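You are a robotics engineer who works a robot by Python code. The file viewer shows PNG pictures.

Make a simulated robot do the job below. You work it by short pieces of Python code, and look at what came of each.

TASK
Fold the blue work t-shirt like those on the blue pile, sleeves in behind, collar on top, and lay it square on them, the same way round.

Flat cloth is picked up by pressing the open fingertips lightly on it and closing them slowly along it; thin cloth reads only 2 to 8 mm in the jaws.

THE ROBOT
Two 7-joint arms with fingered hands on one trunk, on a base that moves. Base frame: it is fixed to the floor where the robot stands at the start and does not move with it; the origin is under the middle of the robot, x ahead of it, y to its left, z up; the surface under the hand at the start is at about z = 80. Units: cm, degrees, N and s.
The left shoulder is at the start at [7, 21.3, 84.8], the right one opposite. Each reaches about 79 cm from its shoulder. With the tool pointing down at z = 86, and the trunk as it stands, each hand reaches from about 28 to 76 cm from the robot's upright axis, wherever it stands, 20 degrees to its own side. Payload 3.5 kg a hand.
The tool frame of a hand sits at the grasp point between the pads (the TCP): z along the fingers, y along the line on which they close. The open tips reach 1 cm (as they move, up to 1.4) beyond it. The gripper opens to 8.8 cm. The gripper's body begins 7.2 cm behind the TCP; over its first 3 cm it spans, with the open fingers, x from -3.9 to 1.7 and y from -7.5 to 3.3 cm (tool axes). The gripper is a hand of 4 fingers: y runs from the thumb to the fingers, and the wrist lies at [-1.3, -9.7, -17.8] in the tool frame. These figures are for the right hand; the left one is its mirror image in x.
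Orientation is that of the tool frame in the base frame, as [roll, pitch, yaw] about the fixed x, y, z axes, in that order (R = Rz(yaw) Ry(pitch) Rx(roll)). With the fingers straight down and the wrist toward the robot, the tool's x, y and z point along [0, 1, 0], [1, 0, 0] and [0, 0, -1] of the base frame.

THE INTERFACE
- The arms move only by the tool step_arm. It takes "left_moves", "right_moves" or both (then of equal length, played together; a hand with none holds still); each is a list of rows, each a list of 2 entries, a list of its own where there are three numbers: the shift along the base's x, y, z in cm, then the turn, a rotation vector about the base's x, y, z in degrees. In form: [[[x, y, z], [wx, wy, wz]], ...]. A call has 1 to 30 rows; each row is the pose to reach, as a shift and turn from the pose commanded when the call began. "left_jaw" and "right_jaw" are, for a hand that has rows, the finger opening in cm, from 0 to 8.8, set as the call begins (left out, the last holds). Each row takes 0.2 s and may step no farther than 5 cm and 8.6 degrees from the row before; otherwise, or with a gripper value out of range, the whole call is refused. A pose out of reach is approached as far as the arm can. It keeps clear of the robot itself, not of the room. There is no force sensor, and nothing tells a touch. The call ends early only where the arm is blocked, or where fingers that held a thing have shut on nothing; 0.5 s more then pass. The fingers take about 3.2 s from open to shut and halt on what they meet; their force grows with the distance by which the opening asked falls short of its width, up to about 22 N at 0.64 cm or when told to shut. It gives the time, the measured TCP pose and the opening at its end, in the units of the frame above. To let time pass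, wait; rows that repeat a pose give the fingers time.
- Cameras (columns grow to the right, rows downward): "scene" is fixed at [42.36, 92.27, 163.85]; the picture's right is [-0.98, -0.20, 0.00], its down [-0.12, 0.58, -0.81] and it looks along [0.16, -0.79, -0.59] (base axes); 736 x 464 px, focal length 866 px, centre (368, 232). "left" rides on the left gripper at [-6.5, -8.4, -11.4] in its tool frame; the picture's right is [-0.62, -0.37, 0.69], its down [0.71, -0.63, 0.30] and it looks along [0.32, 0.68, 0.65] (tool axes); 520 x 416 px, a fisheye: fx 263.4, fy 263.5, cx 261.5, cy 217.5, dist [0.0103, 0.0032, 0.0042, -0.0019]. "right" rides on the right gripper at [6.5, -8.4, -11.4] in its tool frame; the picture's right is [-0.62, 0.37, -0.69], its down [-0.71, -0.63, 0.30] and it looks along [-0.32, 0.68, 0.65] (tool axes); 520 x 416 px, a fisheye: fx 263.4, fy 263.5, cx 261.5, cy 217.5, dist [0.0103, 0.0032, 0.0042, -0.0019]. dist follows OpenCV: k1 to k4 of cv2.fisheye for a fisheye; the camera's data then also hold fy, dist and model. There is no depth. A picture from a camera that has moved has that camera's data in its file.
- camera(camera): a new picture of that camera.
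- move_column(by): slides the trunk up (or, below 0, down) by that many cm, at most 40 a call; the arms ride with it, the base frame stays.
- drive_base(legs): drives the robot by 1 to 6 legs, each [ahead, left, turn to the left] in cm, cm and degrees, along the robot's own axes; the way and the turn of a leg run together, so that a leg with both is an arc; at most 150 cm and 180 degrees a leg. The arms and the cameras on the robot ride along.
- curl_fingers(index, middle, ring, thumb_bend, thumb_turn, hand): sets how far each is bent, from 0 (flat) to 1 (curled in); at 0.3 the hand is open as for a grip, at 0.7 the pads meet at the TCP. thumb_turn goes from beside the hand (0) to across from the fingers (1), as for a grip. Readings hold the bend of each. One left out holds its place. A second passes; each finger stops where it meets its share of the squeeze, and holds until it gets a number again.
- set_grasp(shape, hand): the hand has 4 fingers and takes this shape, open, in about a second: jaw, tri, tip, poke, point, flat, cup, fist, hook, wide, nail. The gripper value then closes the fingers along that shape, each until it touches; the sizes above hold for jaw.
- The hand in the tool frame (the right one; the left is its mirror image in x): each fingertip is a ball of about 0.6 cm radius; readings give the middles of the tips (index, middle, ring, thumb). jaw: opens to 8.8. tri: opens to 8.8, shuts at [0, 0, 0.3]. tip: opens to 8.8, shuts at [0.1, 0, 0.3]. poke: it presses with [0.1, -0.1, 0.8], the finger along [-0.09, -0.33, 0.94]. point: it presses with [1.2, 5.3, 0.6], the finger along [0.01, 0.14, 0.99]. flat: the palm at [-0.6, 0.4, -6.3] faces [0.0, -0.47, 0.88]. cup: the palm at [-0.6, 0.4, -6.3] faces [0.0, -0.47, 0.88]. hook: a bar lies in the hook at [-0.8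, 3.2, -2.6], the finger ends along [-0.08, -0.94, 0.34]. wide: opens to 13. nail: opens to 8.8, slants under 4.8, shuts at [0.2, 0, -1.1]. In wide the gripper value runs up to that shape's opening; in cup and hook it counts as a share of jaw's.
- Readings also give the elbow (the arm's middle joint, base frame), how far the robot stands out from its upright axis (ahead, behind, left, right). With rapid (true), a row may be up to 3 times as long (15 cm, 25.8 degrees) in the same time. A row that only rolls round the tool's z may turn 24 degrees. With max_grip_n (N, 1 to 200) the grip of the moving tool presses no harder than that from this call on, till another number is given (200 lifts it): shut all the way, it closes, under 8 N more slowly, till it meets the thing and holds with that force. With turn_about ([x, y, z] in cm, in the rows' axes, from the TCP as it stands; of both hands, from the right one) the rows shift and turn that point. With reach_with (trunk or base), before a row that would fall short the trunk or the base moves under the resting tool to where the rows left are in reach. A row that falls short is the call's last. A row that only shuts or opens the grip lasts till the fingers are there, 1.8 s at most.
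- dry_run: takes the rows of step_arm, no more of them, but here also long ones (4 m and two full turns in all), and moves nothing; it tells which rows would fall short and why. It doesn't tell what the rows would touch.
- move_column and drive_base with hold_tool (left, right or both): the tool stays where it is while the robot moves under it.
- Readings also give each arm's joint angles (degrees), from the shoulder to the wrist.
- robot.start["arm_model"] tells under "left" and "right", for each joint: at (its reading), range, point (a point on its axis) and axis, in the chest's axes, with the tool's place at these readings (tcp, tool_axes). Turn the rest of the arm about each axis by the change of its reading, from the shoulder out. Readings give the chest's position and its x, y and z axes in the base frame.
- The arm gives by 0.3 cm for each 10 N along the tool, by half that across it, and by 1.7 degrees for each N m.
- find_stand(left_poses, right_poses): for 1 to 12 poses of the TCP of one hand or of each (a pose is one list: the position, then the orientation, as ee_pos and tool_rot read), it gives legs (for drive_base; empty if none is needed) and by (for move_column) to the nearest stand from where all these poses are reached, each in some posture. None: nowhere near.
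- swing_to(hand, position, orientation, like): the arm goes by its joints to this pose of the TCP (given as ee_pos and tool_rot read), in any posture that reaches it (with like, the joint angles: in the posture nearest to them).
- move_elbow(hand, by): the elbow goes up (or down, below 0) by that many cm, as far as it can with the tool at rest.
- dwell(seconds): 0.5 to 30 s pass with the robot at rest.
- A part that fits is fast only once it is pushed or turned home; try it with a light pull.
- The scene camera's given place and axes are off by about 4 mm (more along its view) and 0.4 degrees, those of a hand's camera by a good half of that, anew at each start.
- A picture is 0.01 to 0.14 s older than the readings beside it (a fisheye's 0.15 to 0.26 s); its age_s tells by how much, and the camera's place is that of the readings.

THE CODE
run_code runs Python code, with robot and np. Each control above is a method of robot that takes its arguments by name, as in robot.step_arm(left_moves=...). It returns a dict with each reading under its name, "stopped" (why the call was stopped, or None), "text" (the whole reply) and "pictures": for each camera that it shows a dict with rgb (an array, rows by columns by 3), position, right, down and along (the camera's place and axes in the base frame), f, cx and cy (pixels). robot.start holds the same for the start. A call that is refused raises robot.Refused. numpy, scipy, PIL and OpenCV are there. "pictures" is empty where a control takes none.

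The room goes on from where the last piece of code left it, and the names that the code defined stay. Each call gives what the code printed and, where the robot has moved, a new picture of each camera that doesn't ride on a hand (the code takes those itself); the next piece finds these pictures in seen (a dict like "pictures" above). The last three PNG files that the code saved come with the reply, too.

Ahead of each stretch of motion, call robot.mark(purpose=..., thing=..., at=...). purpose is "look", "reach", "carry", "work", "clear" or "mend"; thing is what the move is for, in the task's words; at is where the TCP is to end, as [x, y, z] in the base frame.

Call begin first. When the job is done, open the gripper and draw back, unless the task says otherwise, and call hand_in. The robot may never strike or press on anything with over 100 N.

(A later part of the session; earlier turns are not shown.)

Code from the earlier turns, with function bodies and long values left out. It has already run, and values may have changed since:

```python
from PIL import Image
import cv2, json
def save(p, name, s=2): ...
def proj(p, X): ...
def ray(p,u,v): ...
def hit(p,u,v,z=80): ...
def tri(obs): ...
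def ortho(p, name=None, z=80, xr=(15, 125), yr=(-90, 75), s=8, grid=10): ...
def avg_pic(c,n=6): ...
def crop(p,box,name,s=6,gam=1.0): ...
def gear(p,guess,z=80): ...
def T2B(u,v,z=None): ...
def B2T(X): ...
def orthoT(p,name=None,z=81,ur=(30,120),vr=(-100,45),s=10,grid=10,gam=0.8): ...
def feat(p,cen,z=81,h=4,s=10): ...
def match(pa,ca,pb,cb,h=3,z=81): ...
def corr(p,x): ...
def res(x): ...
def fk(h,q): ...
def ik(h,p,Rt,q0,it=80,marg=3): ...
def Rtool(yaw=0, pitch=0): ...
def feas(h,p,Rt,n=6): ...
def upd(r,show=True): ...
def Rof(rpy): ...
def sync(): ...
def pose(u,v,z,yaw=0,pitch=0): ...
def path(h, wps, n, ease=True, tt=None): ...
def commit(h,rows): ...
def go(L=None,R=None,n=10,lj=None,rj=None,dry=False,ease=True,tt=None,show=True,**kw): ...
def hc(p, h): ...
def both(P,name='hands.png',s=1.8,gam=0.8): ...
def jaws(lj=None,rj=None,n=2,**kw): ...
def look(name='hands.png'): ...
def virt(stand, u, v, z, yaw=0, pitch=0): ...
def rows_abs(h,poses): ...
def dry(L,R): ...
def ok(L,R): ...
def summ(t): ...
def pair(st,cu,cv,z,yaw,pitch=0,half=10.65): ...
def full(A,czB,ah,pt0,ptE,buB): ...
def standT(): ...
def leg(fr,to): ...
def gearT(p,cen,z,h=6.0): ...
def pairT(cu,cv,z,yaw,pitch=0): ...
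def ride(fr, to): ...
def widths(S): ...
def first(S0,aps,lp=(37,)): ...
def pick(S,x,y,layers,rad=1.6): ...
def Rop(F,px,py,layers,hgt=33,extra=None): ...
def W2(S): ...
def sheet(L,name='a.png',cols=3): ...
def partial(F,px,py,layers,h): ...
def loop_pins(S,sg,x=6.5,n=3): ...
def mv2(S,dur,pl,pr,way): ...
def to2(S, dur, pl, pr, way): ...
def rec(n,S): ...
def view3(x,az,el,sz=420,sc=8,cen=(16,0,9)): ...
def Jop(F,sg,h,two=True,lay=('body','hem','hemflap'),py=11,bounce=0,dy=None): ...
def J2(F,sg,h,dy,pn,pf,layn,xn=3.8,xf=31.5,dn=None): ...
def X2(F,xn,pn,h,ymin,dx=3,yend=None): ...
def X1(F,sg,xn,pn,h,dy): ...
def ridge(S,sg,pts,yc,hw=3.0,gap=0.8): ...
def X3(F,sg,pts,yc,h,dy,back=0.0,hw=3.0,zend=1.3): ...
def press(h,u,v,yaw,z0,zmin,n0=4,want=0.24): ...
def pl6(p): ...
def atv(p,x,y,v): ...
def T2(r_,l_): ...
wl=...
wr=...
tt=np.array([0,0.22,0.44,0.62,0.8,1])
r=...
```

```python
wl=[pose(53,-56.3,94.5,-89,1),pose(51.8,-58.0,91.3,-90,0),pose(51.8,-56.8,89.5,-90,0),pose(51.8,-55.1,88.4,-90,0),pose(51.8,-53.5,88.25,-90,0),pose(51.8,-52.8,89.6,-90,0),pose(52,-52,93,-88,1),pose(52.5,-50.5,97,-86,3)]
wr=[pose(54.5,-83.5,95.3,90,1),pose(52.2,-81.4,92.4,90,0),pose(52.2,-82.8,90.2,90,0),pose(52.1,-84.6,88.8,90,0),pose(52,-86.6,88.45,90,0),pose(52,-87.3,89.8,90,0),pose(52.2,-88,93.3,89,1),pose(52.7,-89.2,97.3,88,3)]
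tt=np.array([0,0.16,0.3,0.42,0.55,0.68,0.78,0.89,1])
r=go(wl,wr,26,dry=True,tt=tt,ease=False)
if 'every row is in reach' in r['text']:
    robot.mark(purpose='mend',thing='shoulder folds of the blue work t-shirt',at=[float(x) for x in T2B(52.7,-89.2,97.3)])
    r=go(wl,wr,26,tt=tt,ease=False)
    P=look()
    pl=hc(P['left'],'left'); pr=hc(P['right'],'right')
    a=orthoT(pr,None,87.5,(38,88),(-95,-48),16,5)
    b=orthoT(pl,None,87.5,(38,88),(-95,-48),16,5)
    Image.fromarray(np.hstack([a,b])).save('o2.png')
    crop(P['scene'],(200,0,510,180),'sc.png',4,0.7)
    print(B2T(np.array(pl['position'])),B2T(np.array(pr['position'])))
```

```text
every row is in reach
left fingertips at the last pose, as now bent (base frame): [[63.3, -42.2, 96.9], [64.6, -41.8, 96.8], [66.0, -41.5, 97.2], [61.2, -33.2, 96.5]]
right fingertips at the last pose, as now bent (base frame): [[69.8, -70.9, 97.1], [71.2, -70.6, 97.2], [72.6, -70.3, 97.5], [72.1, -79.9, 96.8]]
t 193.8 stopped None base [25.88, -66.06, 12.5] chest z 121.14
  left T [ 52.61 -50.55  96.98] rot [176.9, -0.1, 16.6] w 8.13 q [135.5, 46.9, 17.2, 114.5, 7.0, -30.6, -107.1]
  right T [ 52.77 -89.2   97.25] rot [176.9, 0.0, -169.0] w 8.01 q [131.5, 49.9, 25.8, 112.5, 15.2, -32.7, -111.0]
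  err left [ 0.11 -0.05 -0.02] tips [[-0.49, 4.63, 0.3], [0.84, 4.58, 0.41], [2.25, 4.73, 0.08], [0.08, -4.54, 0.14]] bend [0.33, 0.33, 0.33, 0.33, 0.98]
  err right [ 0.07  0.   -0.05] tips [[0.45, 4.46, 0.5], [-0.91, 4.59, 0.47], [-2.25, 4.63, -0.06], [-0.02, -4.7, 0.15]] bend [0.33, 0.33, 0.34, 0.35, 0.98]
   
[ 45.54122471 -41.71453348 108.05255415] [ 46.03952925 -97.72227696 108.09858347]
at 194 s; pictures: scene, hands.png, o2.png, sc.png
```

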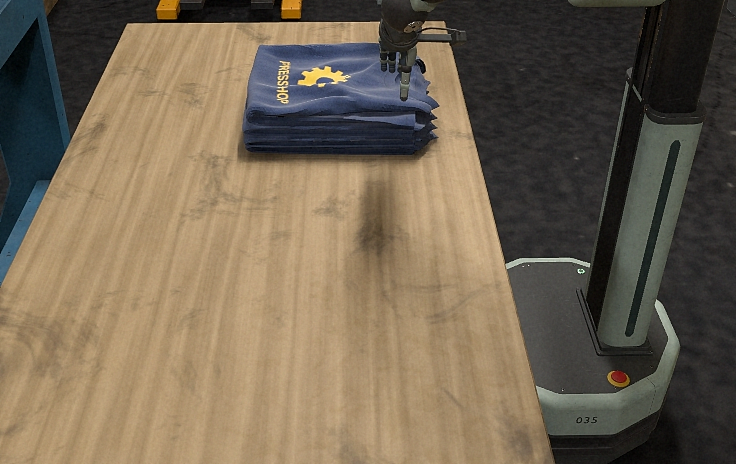

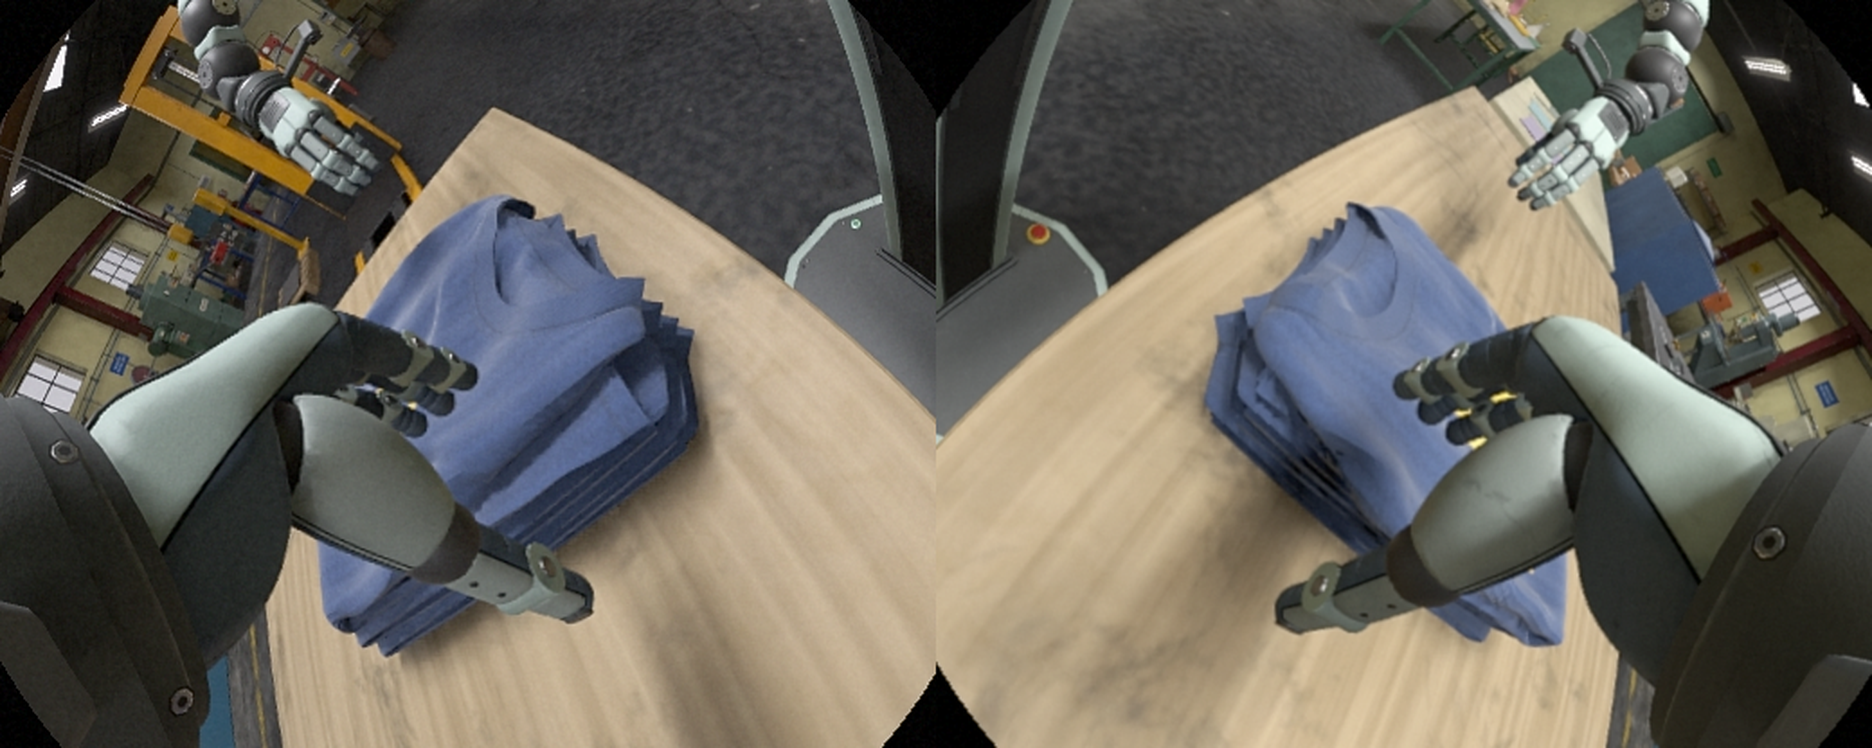

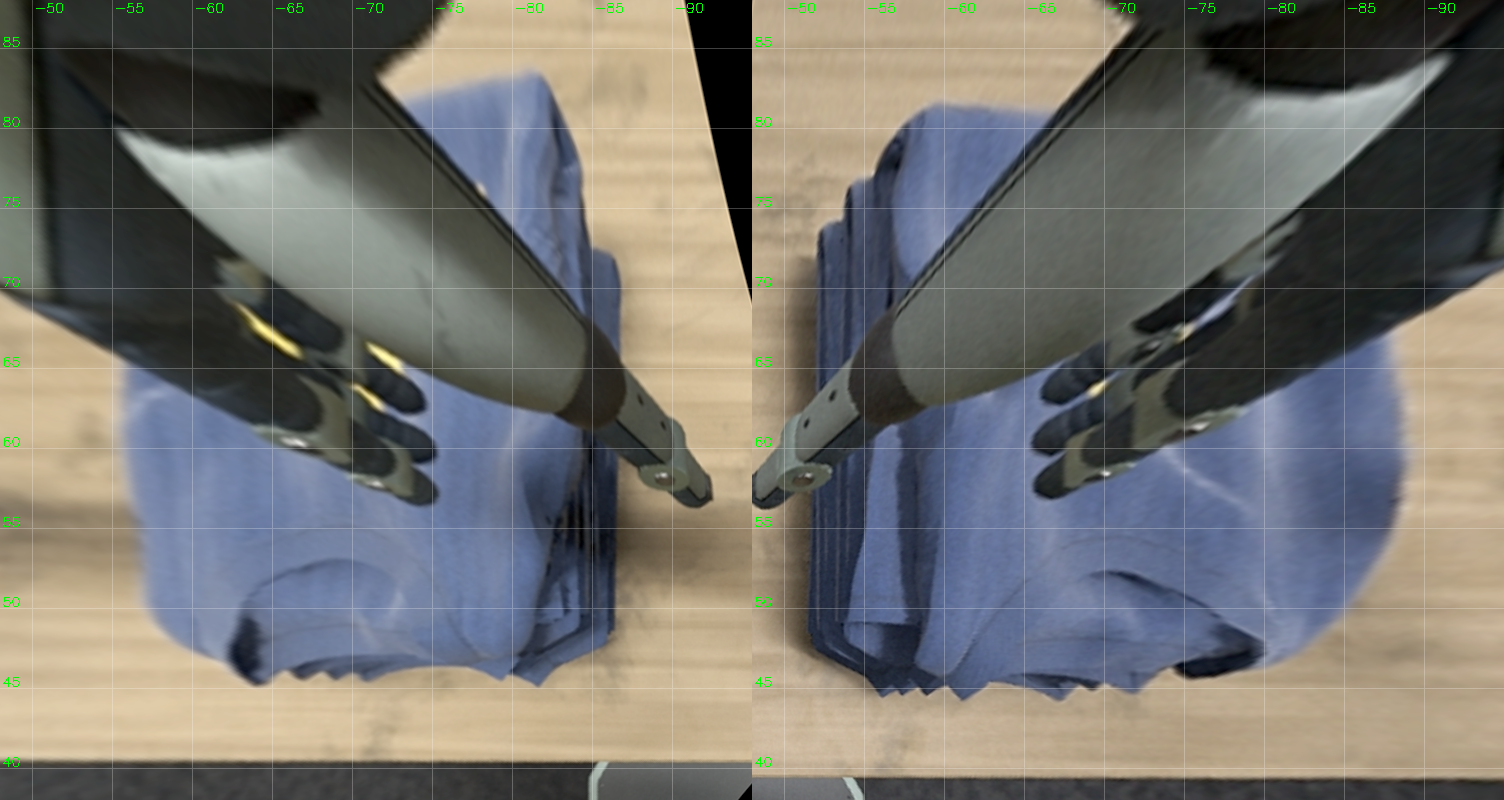

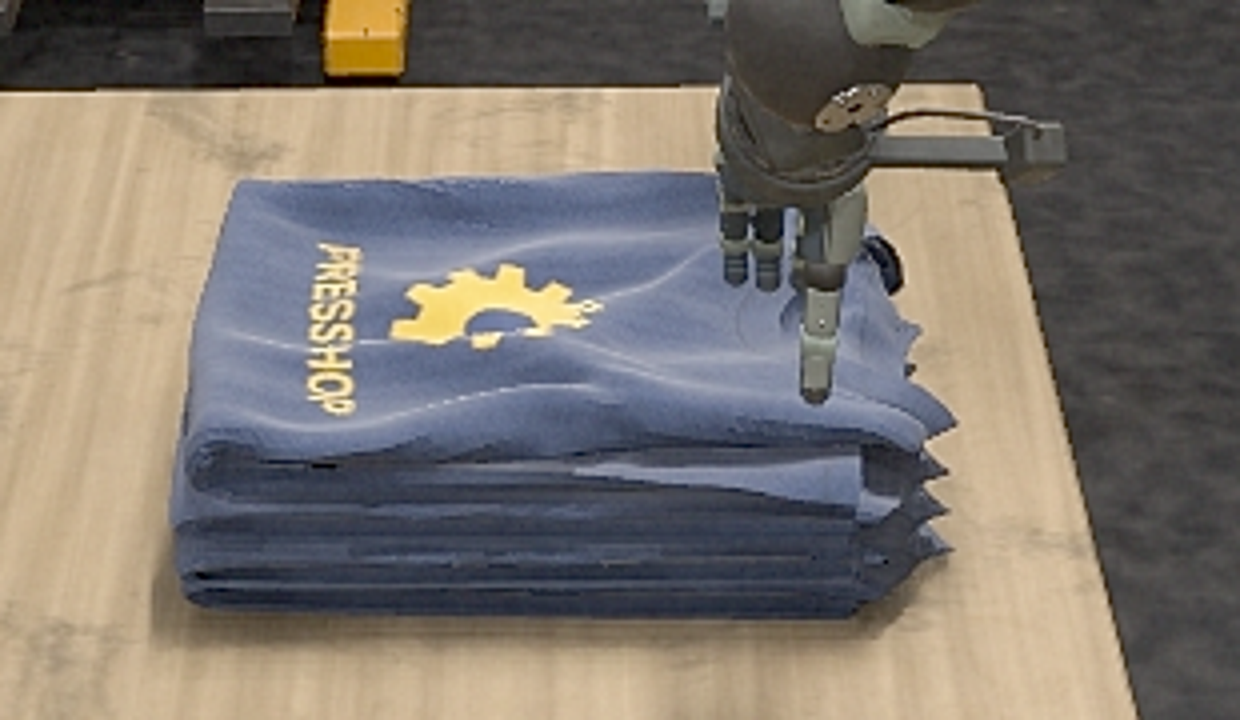

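```python
wl=[pose(52.5,-46,100.5,-78,7),pose(52.5,-40.5,103,-68,12)]
wr=[pose(52.6,-93.5,100.7,80,7),pose(52.5,-99,103,70,12)]
r=go(wl,wr,9,dry=True)
if 'every row is in reach' in r['text']:
    robot.mark(purpose='clear',thing='blue work t-shirt',at=[float(x) for x in T2B(52.5,-99,103)])
    r=go(wl,wr,9,lj=8.8,rj=8.8)
    P=look()
    pl=hc(P['left'],'left'); pr=hc(P['right'],'right')
    a=orthoT(pr,None,87.5,(38,88),(-95,-48),14,5)
    b=orthoT(pl,None,87.5,(38,88),(-95,-48),14,5)
    c=orthoT(P['scene'],None,88.3,(38,88),(-95,-48),14,5)
    Image.fromarray(np.hstack([a,b,c])).save('o2.png')
    crop(P['scene'],(200,0,510,180),'sc.png',4,0.7)
    print(B2T(np.array(pl['position'])),B2T(np.array(pr['position'])))
```

```text
every row is in reach
left fingertips at the last pose, as now bent (base frame): [[62.4, -31.9, 103.6], [63.6, -31.1, 103.5], [64.7, -30.4, 104.0], [57.7, -24.2, 101.8]]
right fingertips at the last pose, as now bent (base frame): [[73.2, -80.4, 103.5], [74.6, -80.5, 103.5], [76.0, -80.7, 103.9], [72.6, -89.4, 101.8]]
t 196.1 stopped None base [25.88, -66.06, 12.5] chest z 121.11
  left T [ 52.55 -40.54 102.96] rot [168.1, -0.1, 34.8] w 8.67 q [167.8, 67.4, -4.3, 113.1, 17.6, -38.6, -107.4]
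  right T [ 52.58 -98.96 102.97] rot [168.2, 0.1, 173.0] w 8.46 q [160.2, 72.6, 9.9, 111.2, 28.7, -39.3, -112.5]
  err left [ 0.05 -0.04 -0.04] tips [[-0.41, 4.89, 0.29], [0.92, 5.01, 0.36], [2.28, 5.05, 0.03], [0.01, -5.04, 0.11]] bend [0.31, 0.3, 0.3, 0.31, 0.97]
  err right [ 0.08  0.04 -0.03] tips [[0.5, 4.86, 0.2], [-0.91, 5.06, 0.37], [-2.25, 4.99, 0.02], [0.05, -5.04, 0.15]] bend [0.31, 0.3, 0.3, 0.1, 0.98]
   
[ 42.51184597 -32.88197361 112.48119991] [  43.01075383 -106.45027422  112.3423289 ]
at 196 s; pictures: scene, hands.png, o2.png, sc.png
```

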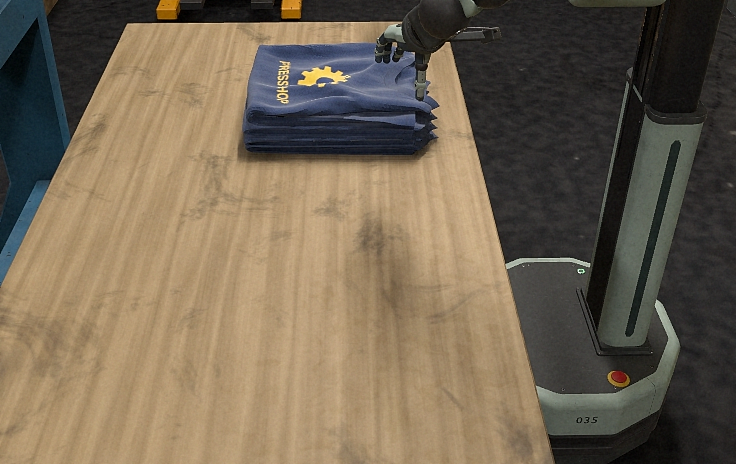

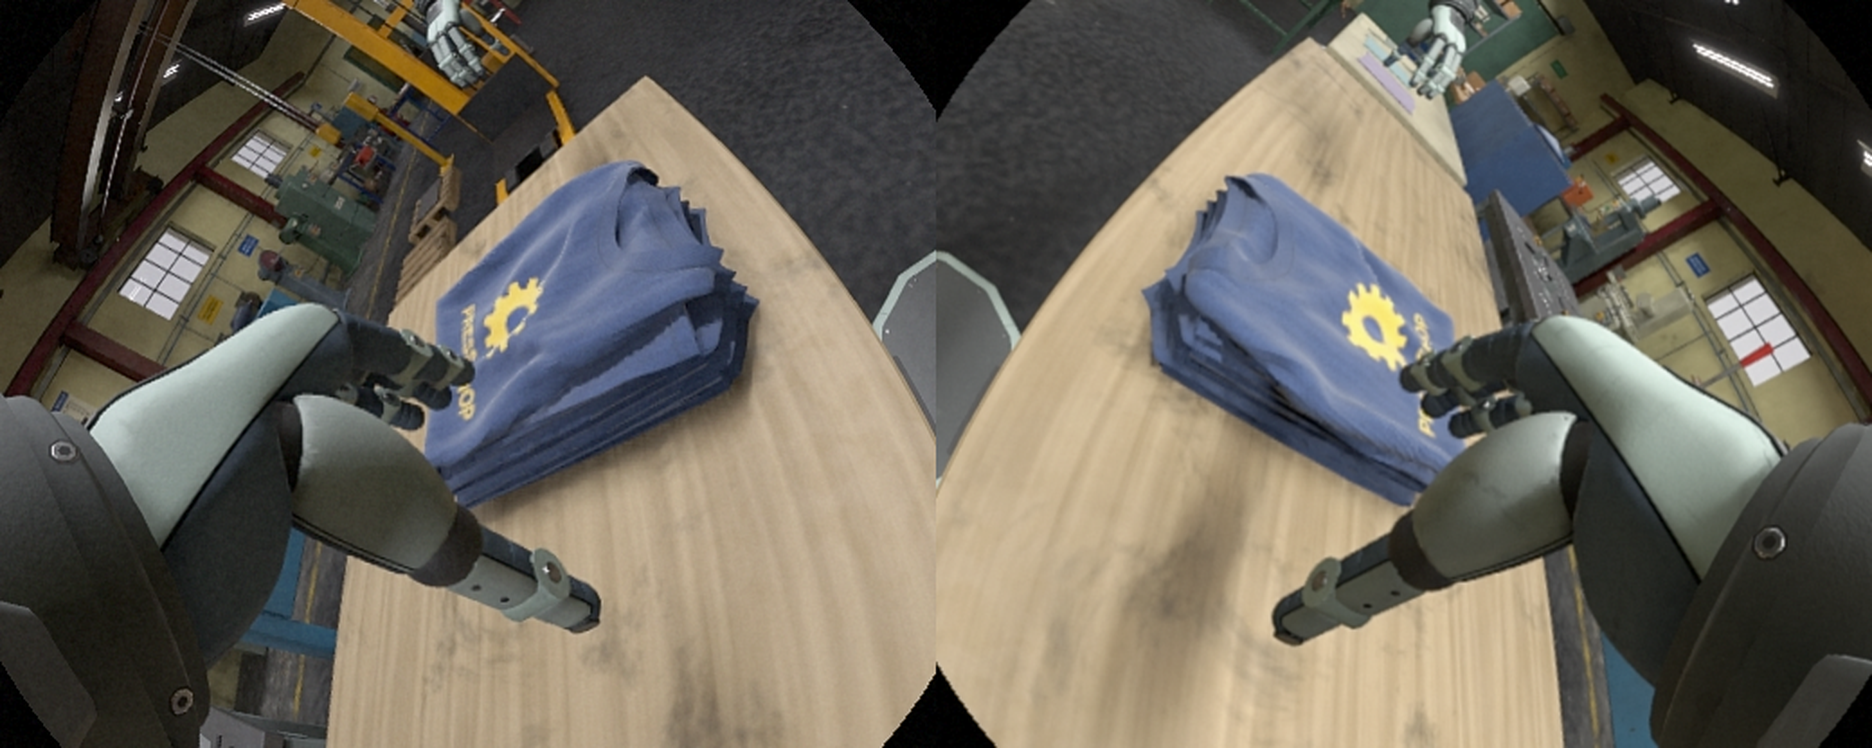

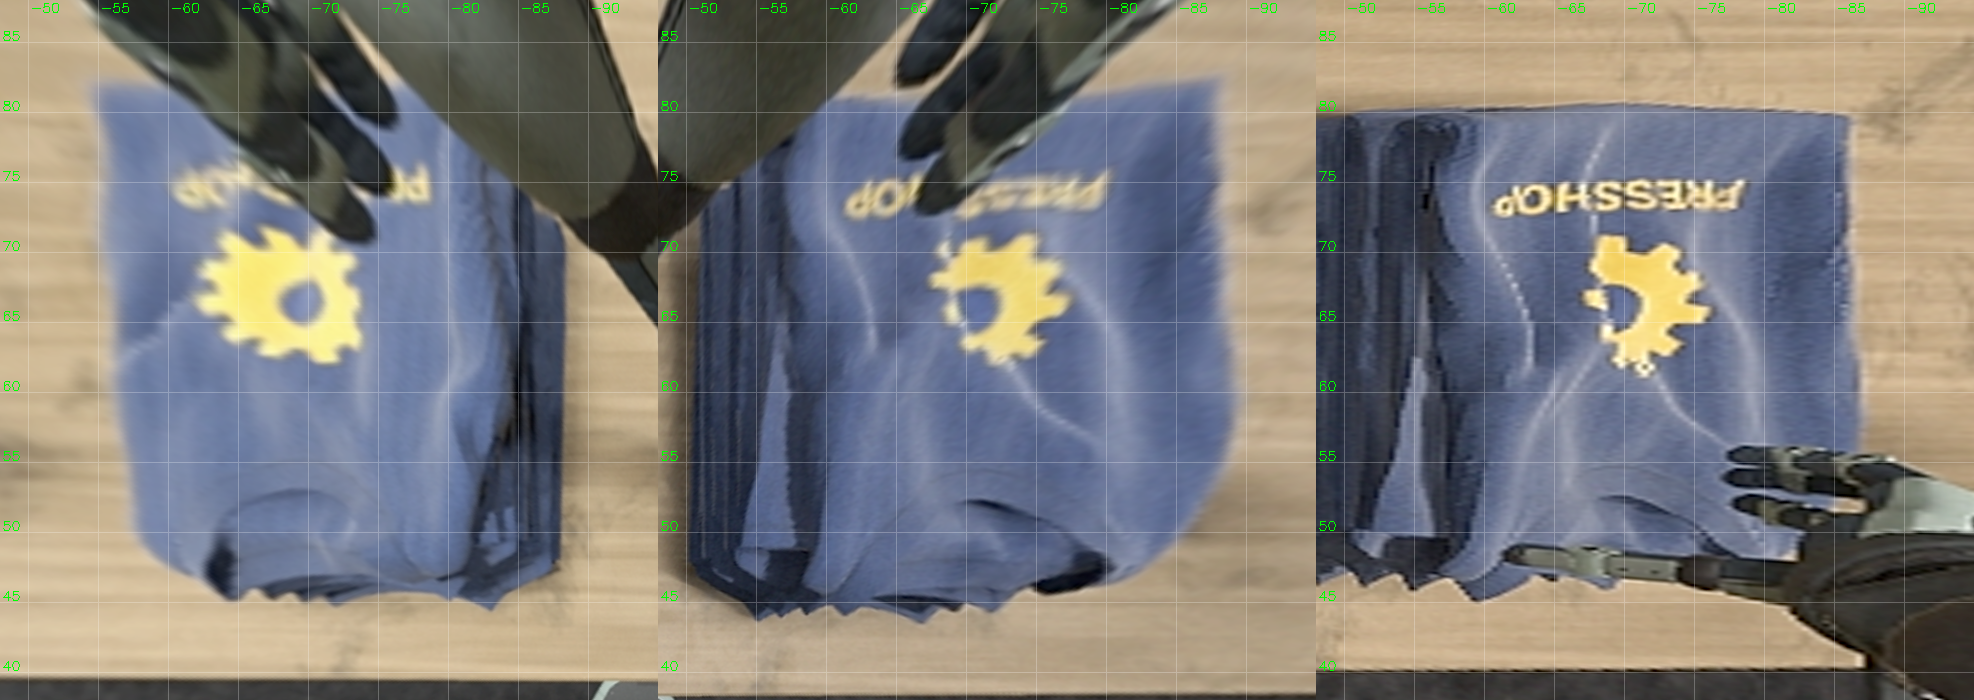

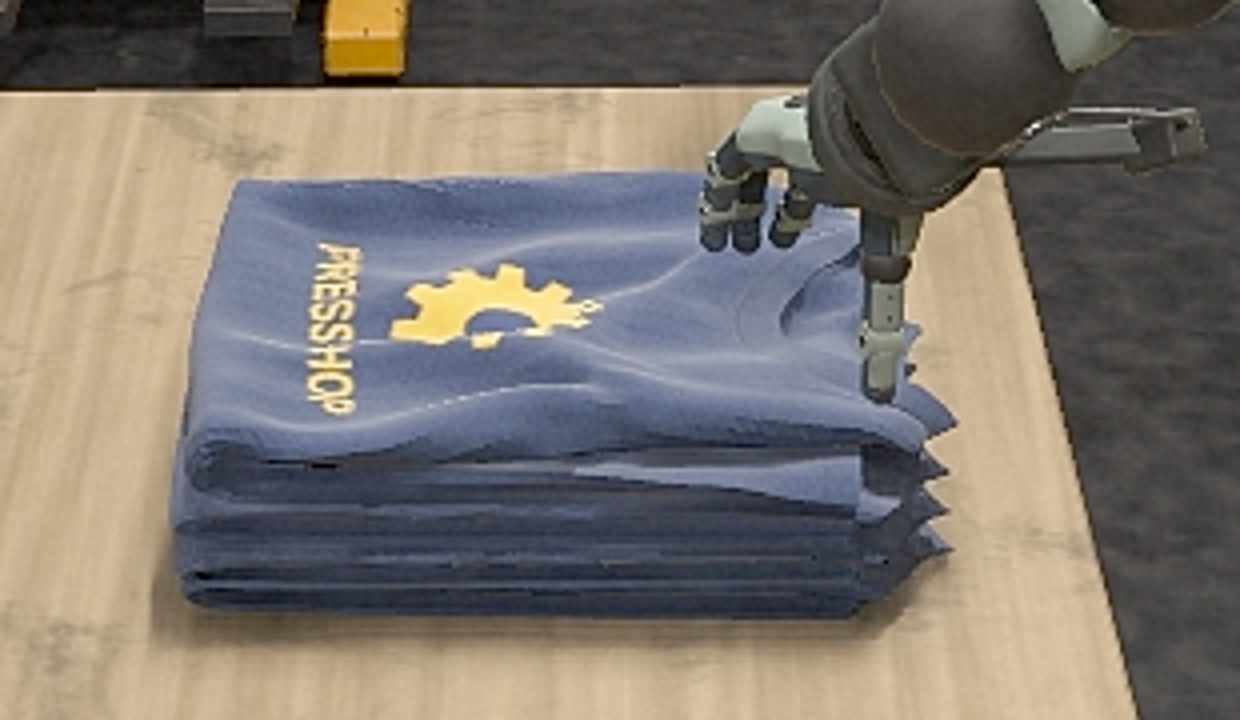

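```python
crop(P['right'],(100,85,320,295),'o3.png',6,0.7)
crop(P['left'],(220,75,440,295),'o2.png',6,0.7)
im=np.array(Image.open('o3.png'))
for z,col in((86,(255,0,0)),(89,(0,255,0))):
    for v in(-83,):
        pts=np.array([(proj(pr,T2B(u,v,z))+0.5-np.array([100,85]))*6 for u in np.linspace(48,80,17)]).astype(np.int32)
        cv2.polylines(im,[pts],False,col,1)
Image.fromarray(im).save('o3.png')
```

```text
at 196 s; pictures: o2.png, o3.png
```

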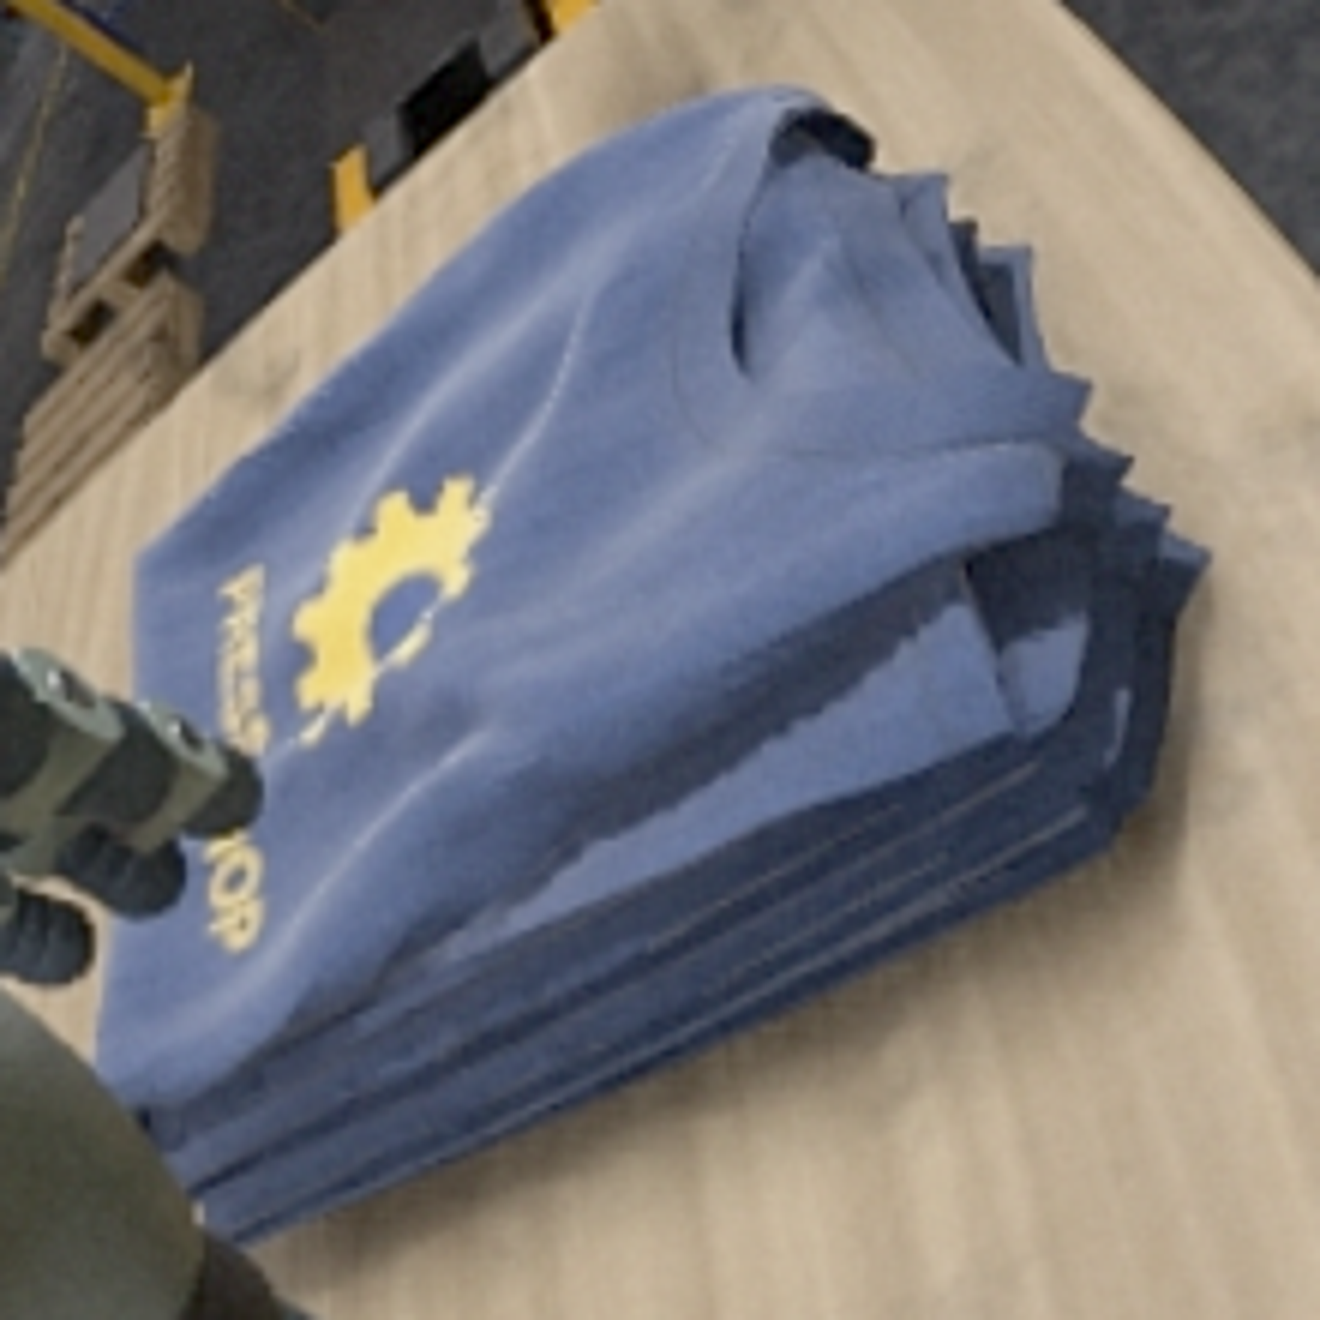

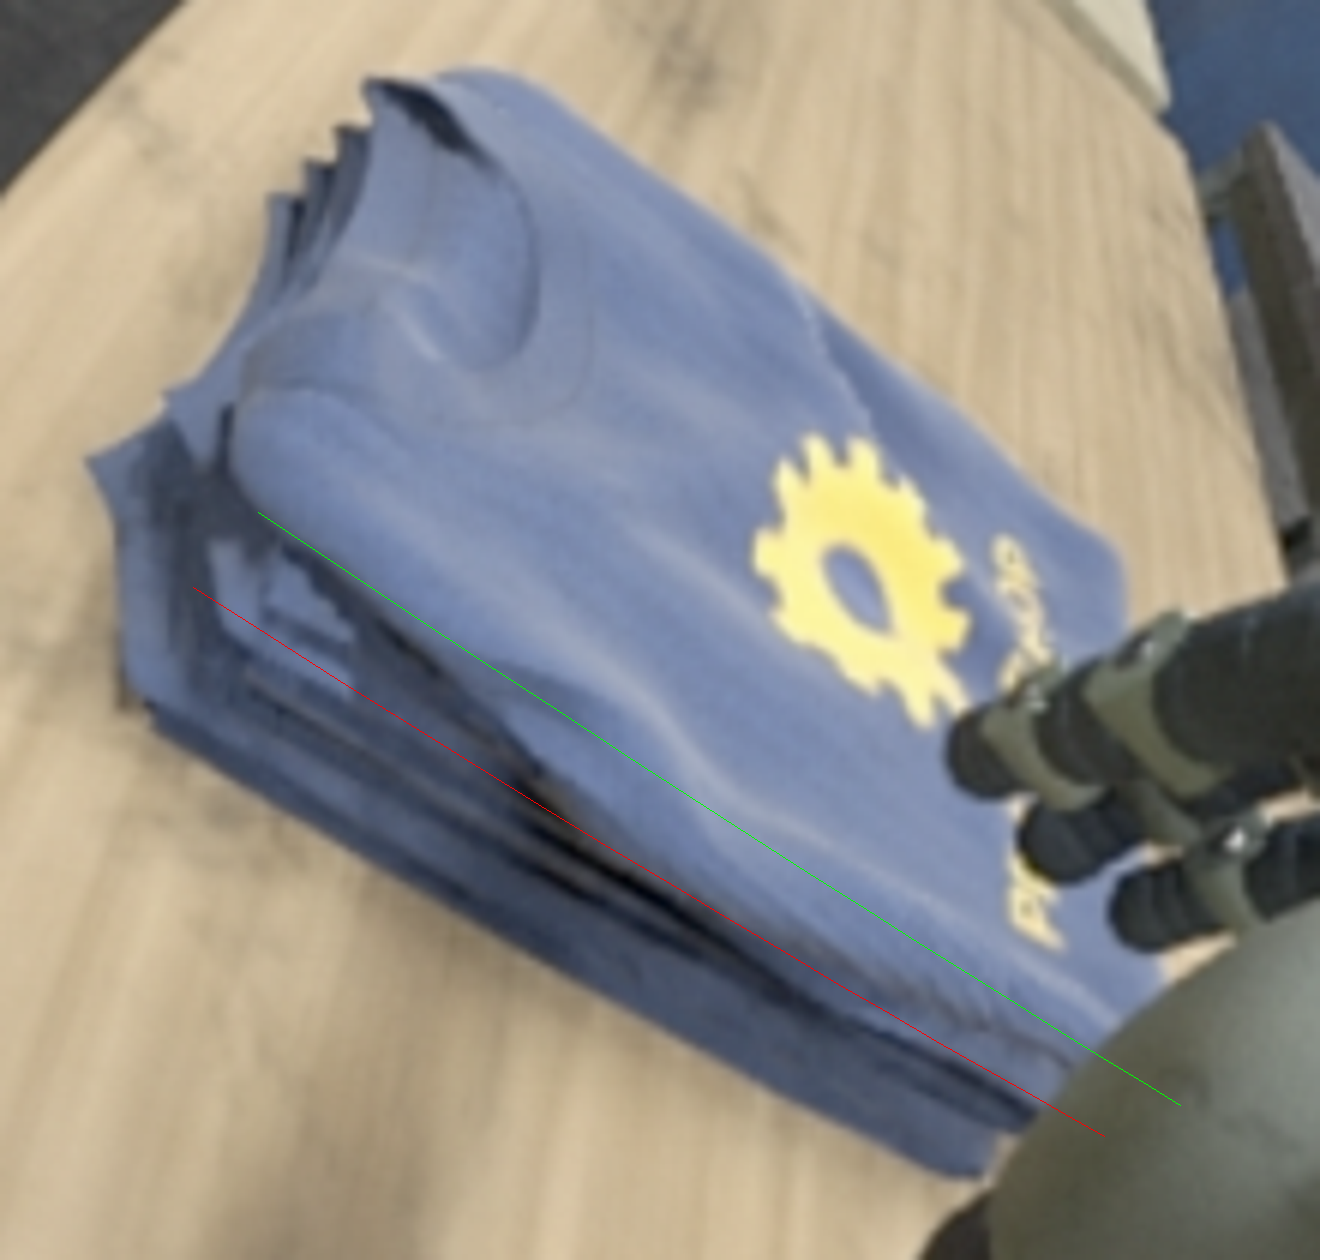

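Request:
hand_in()

```text
Handed in.
```

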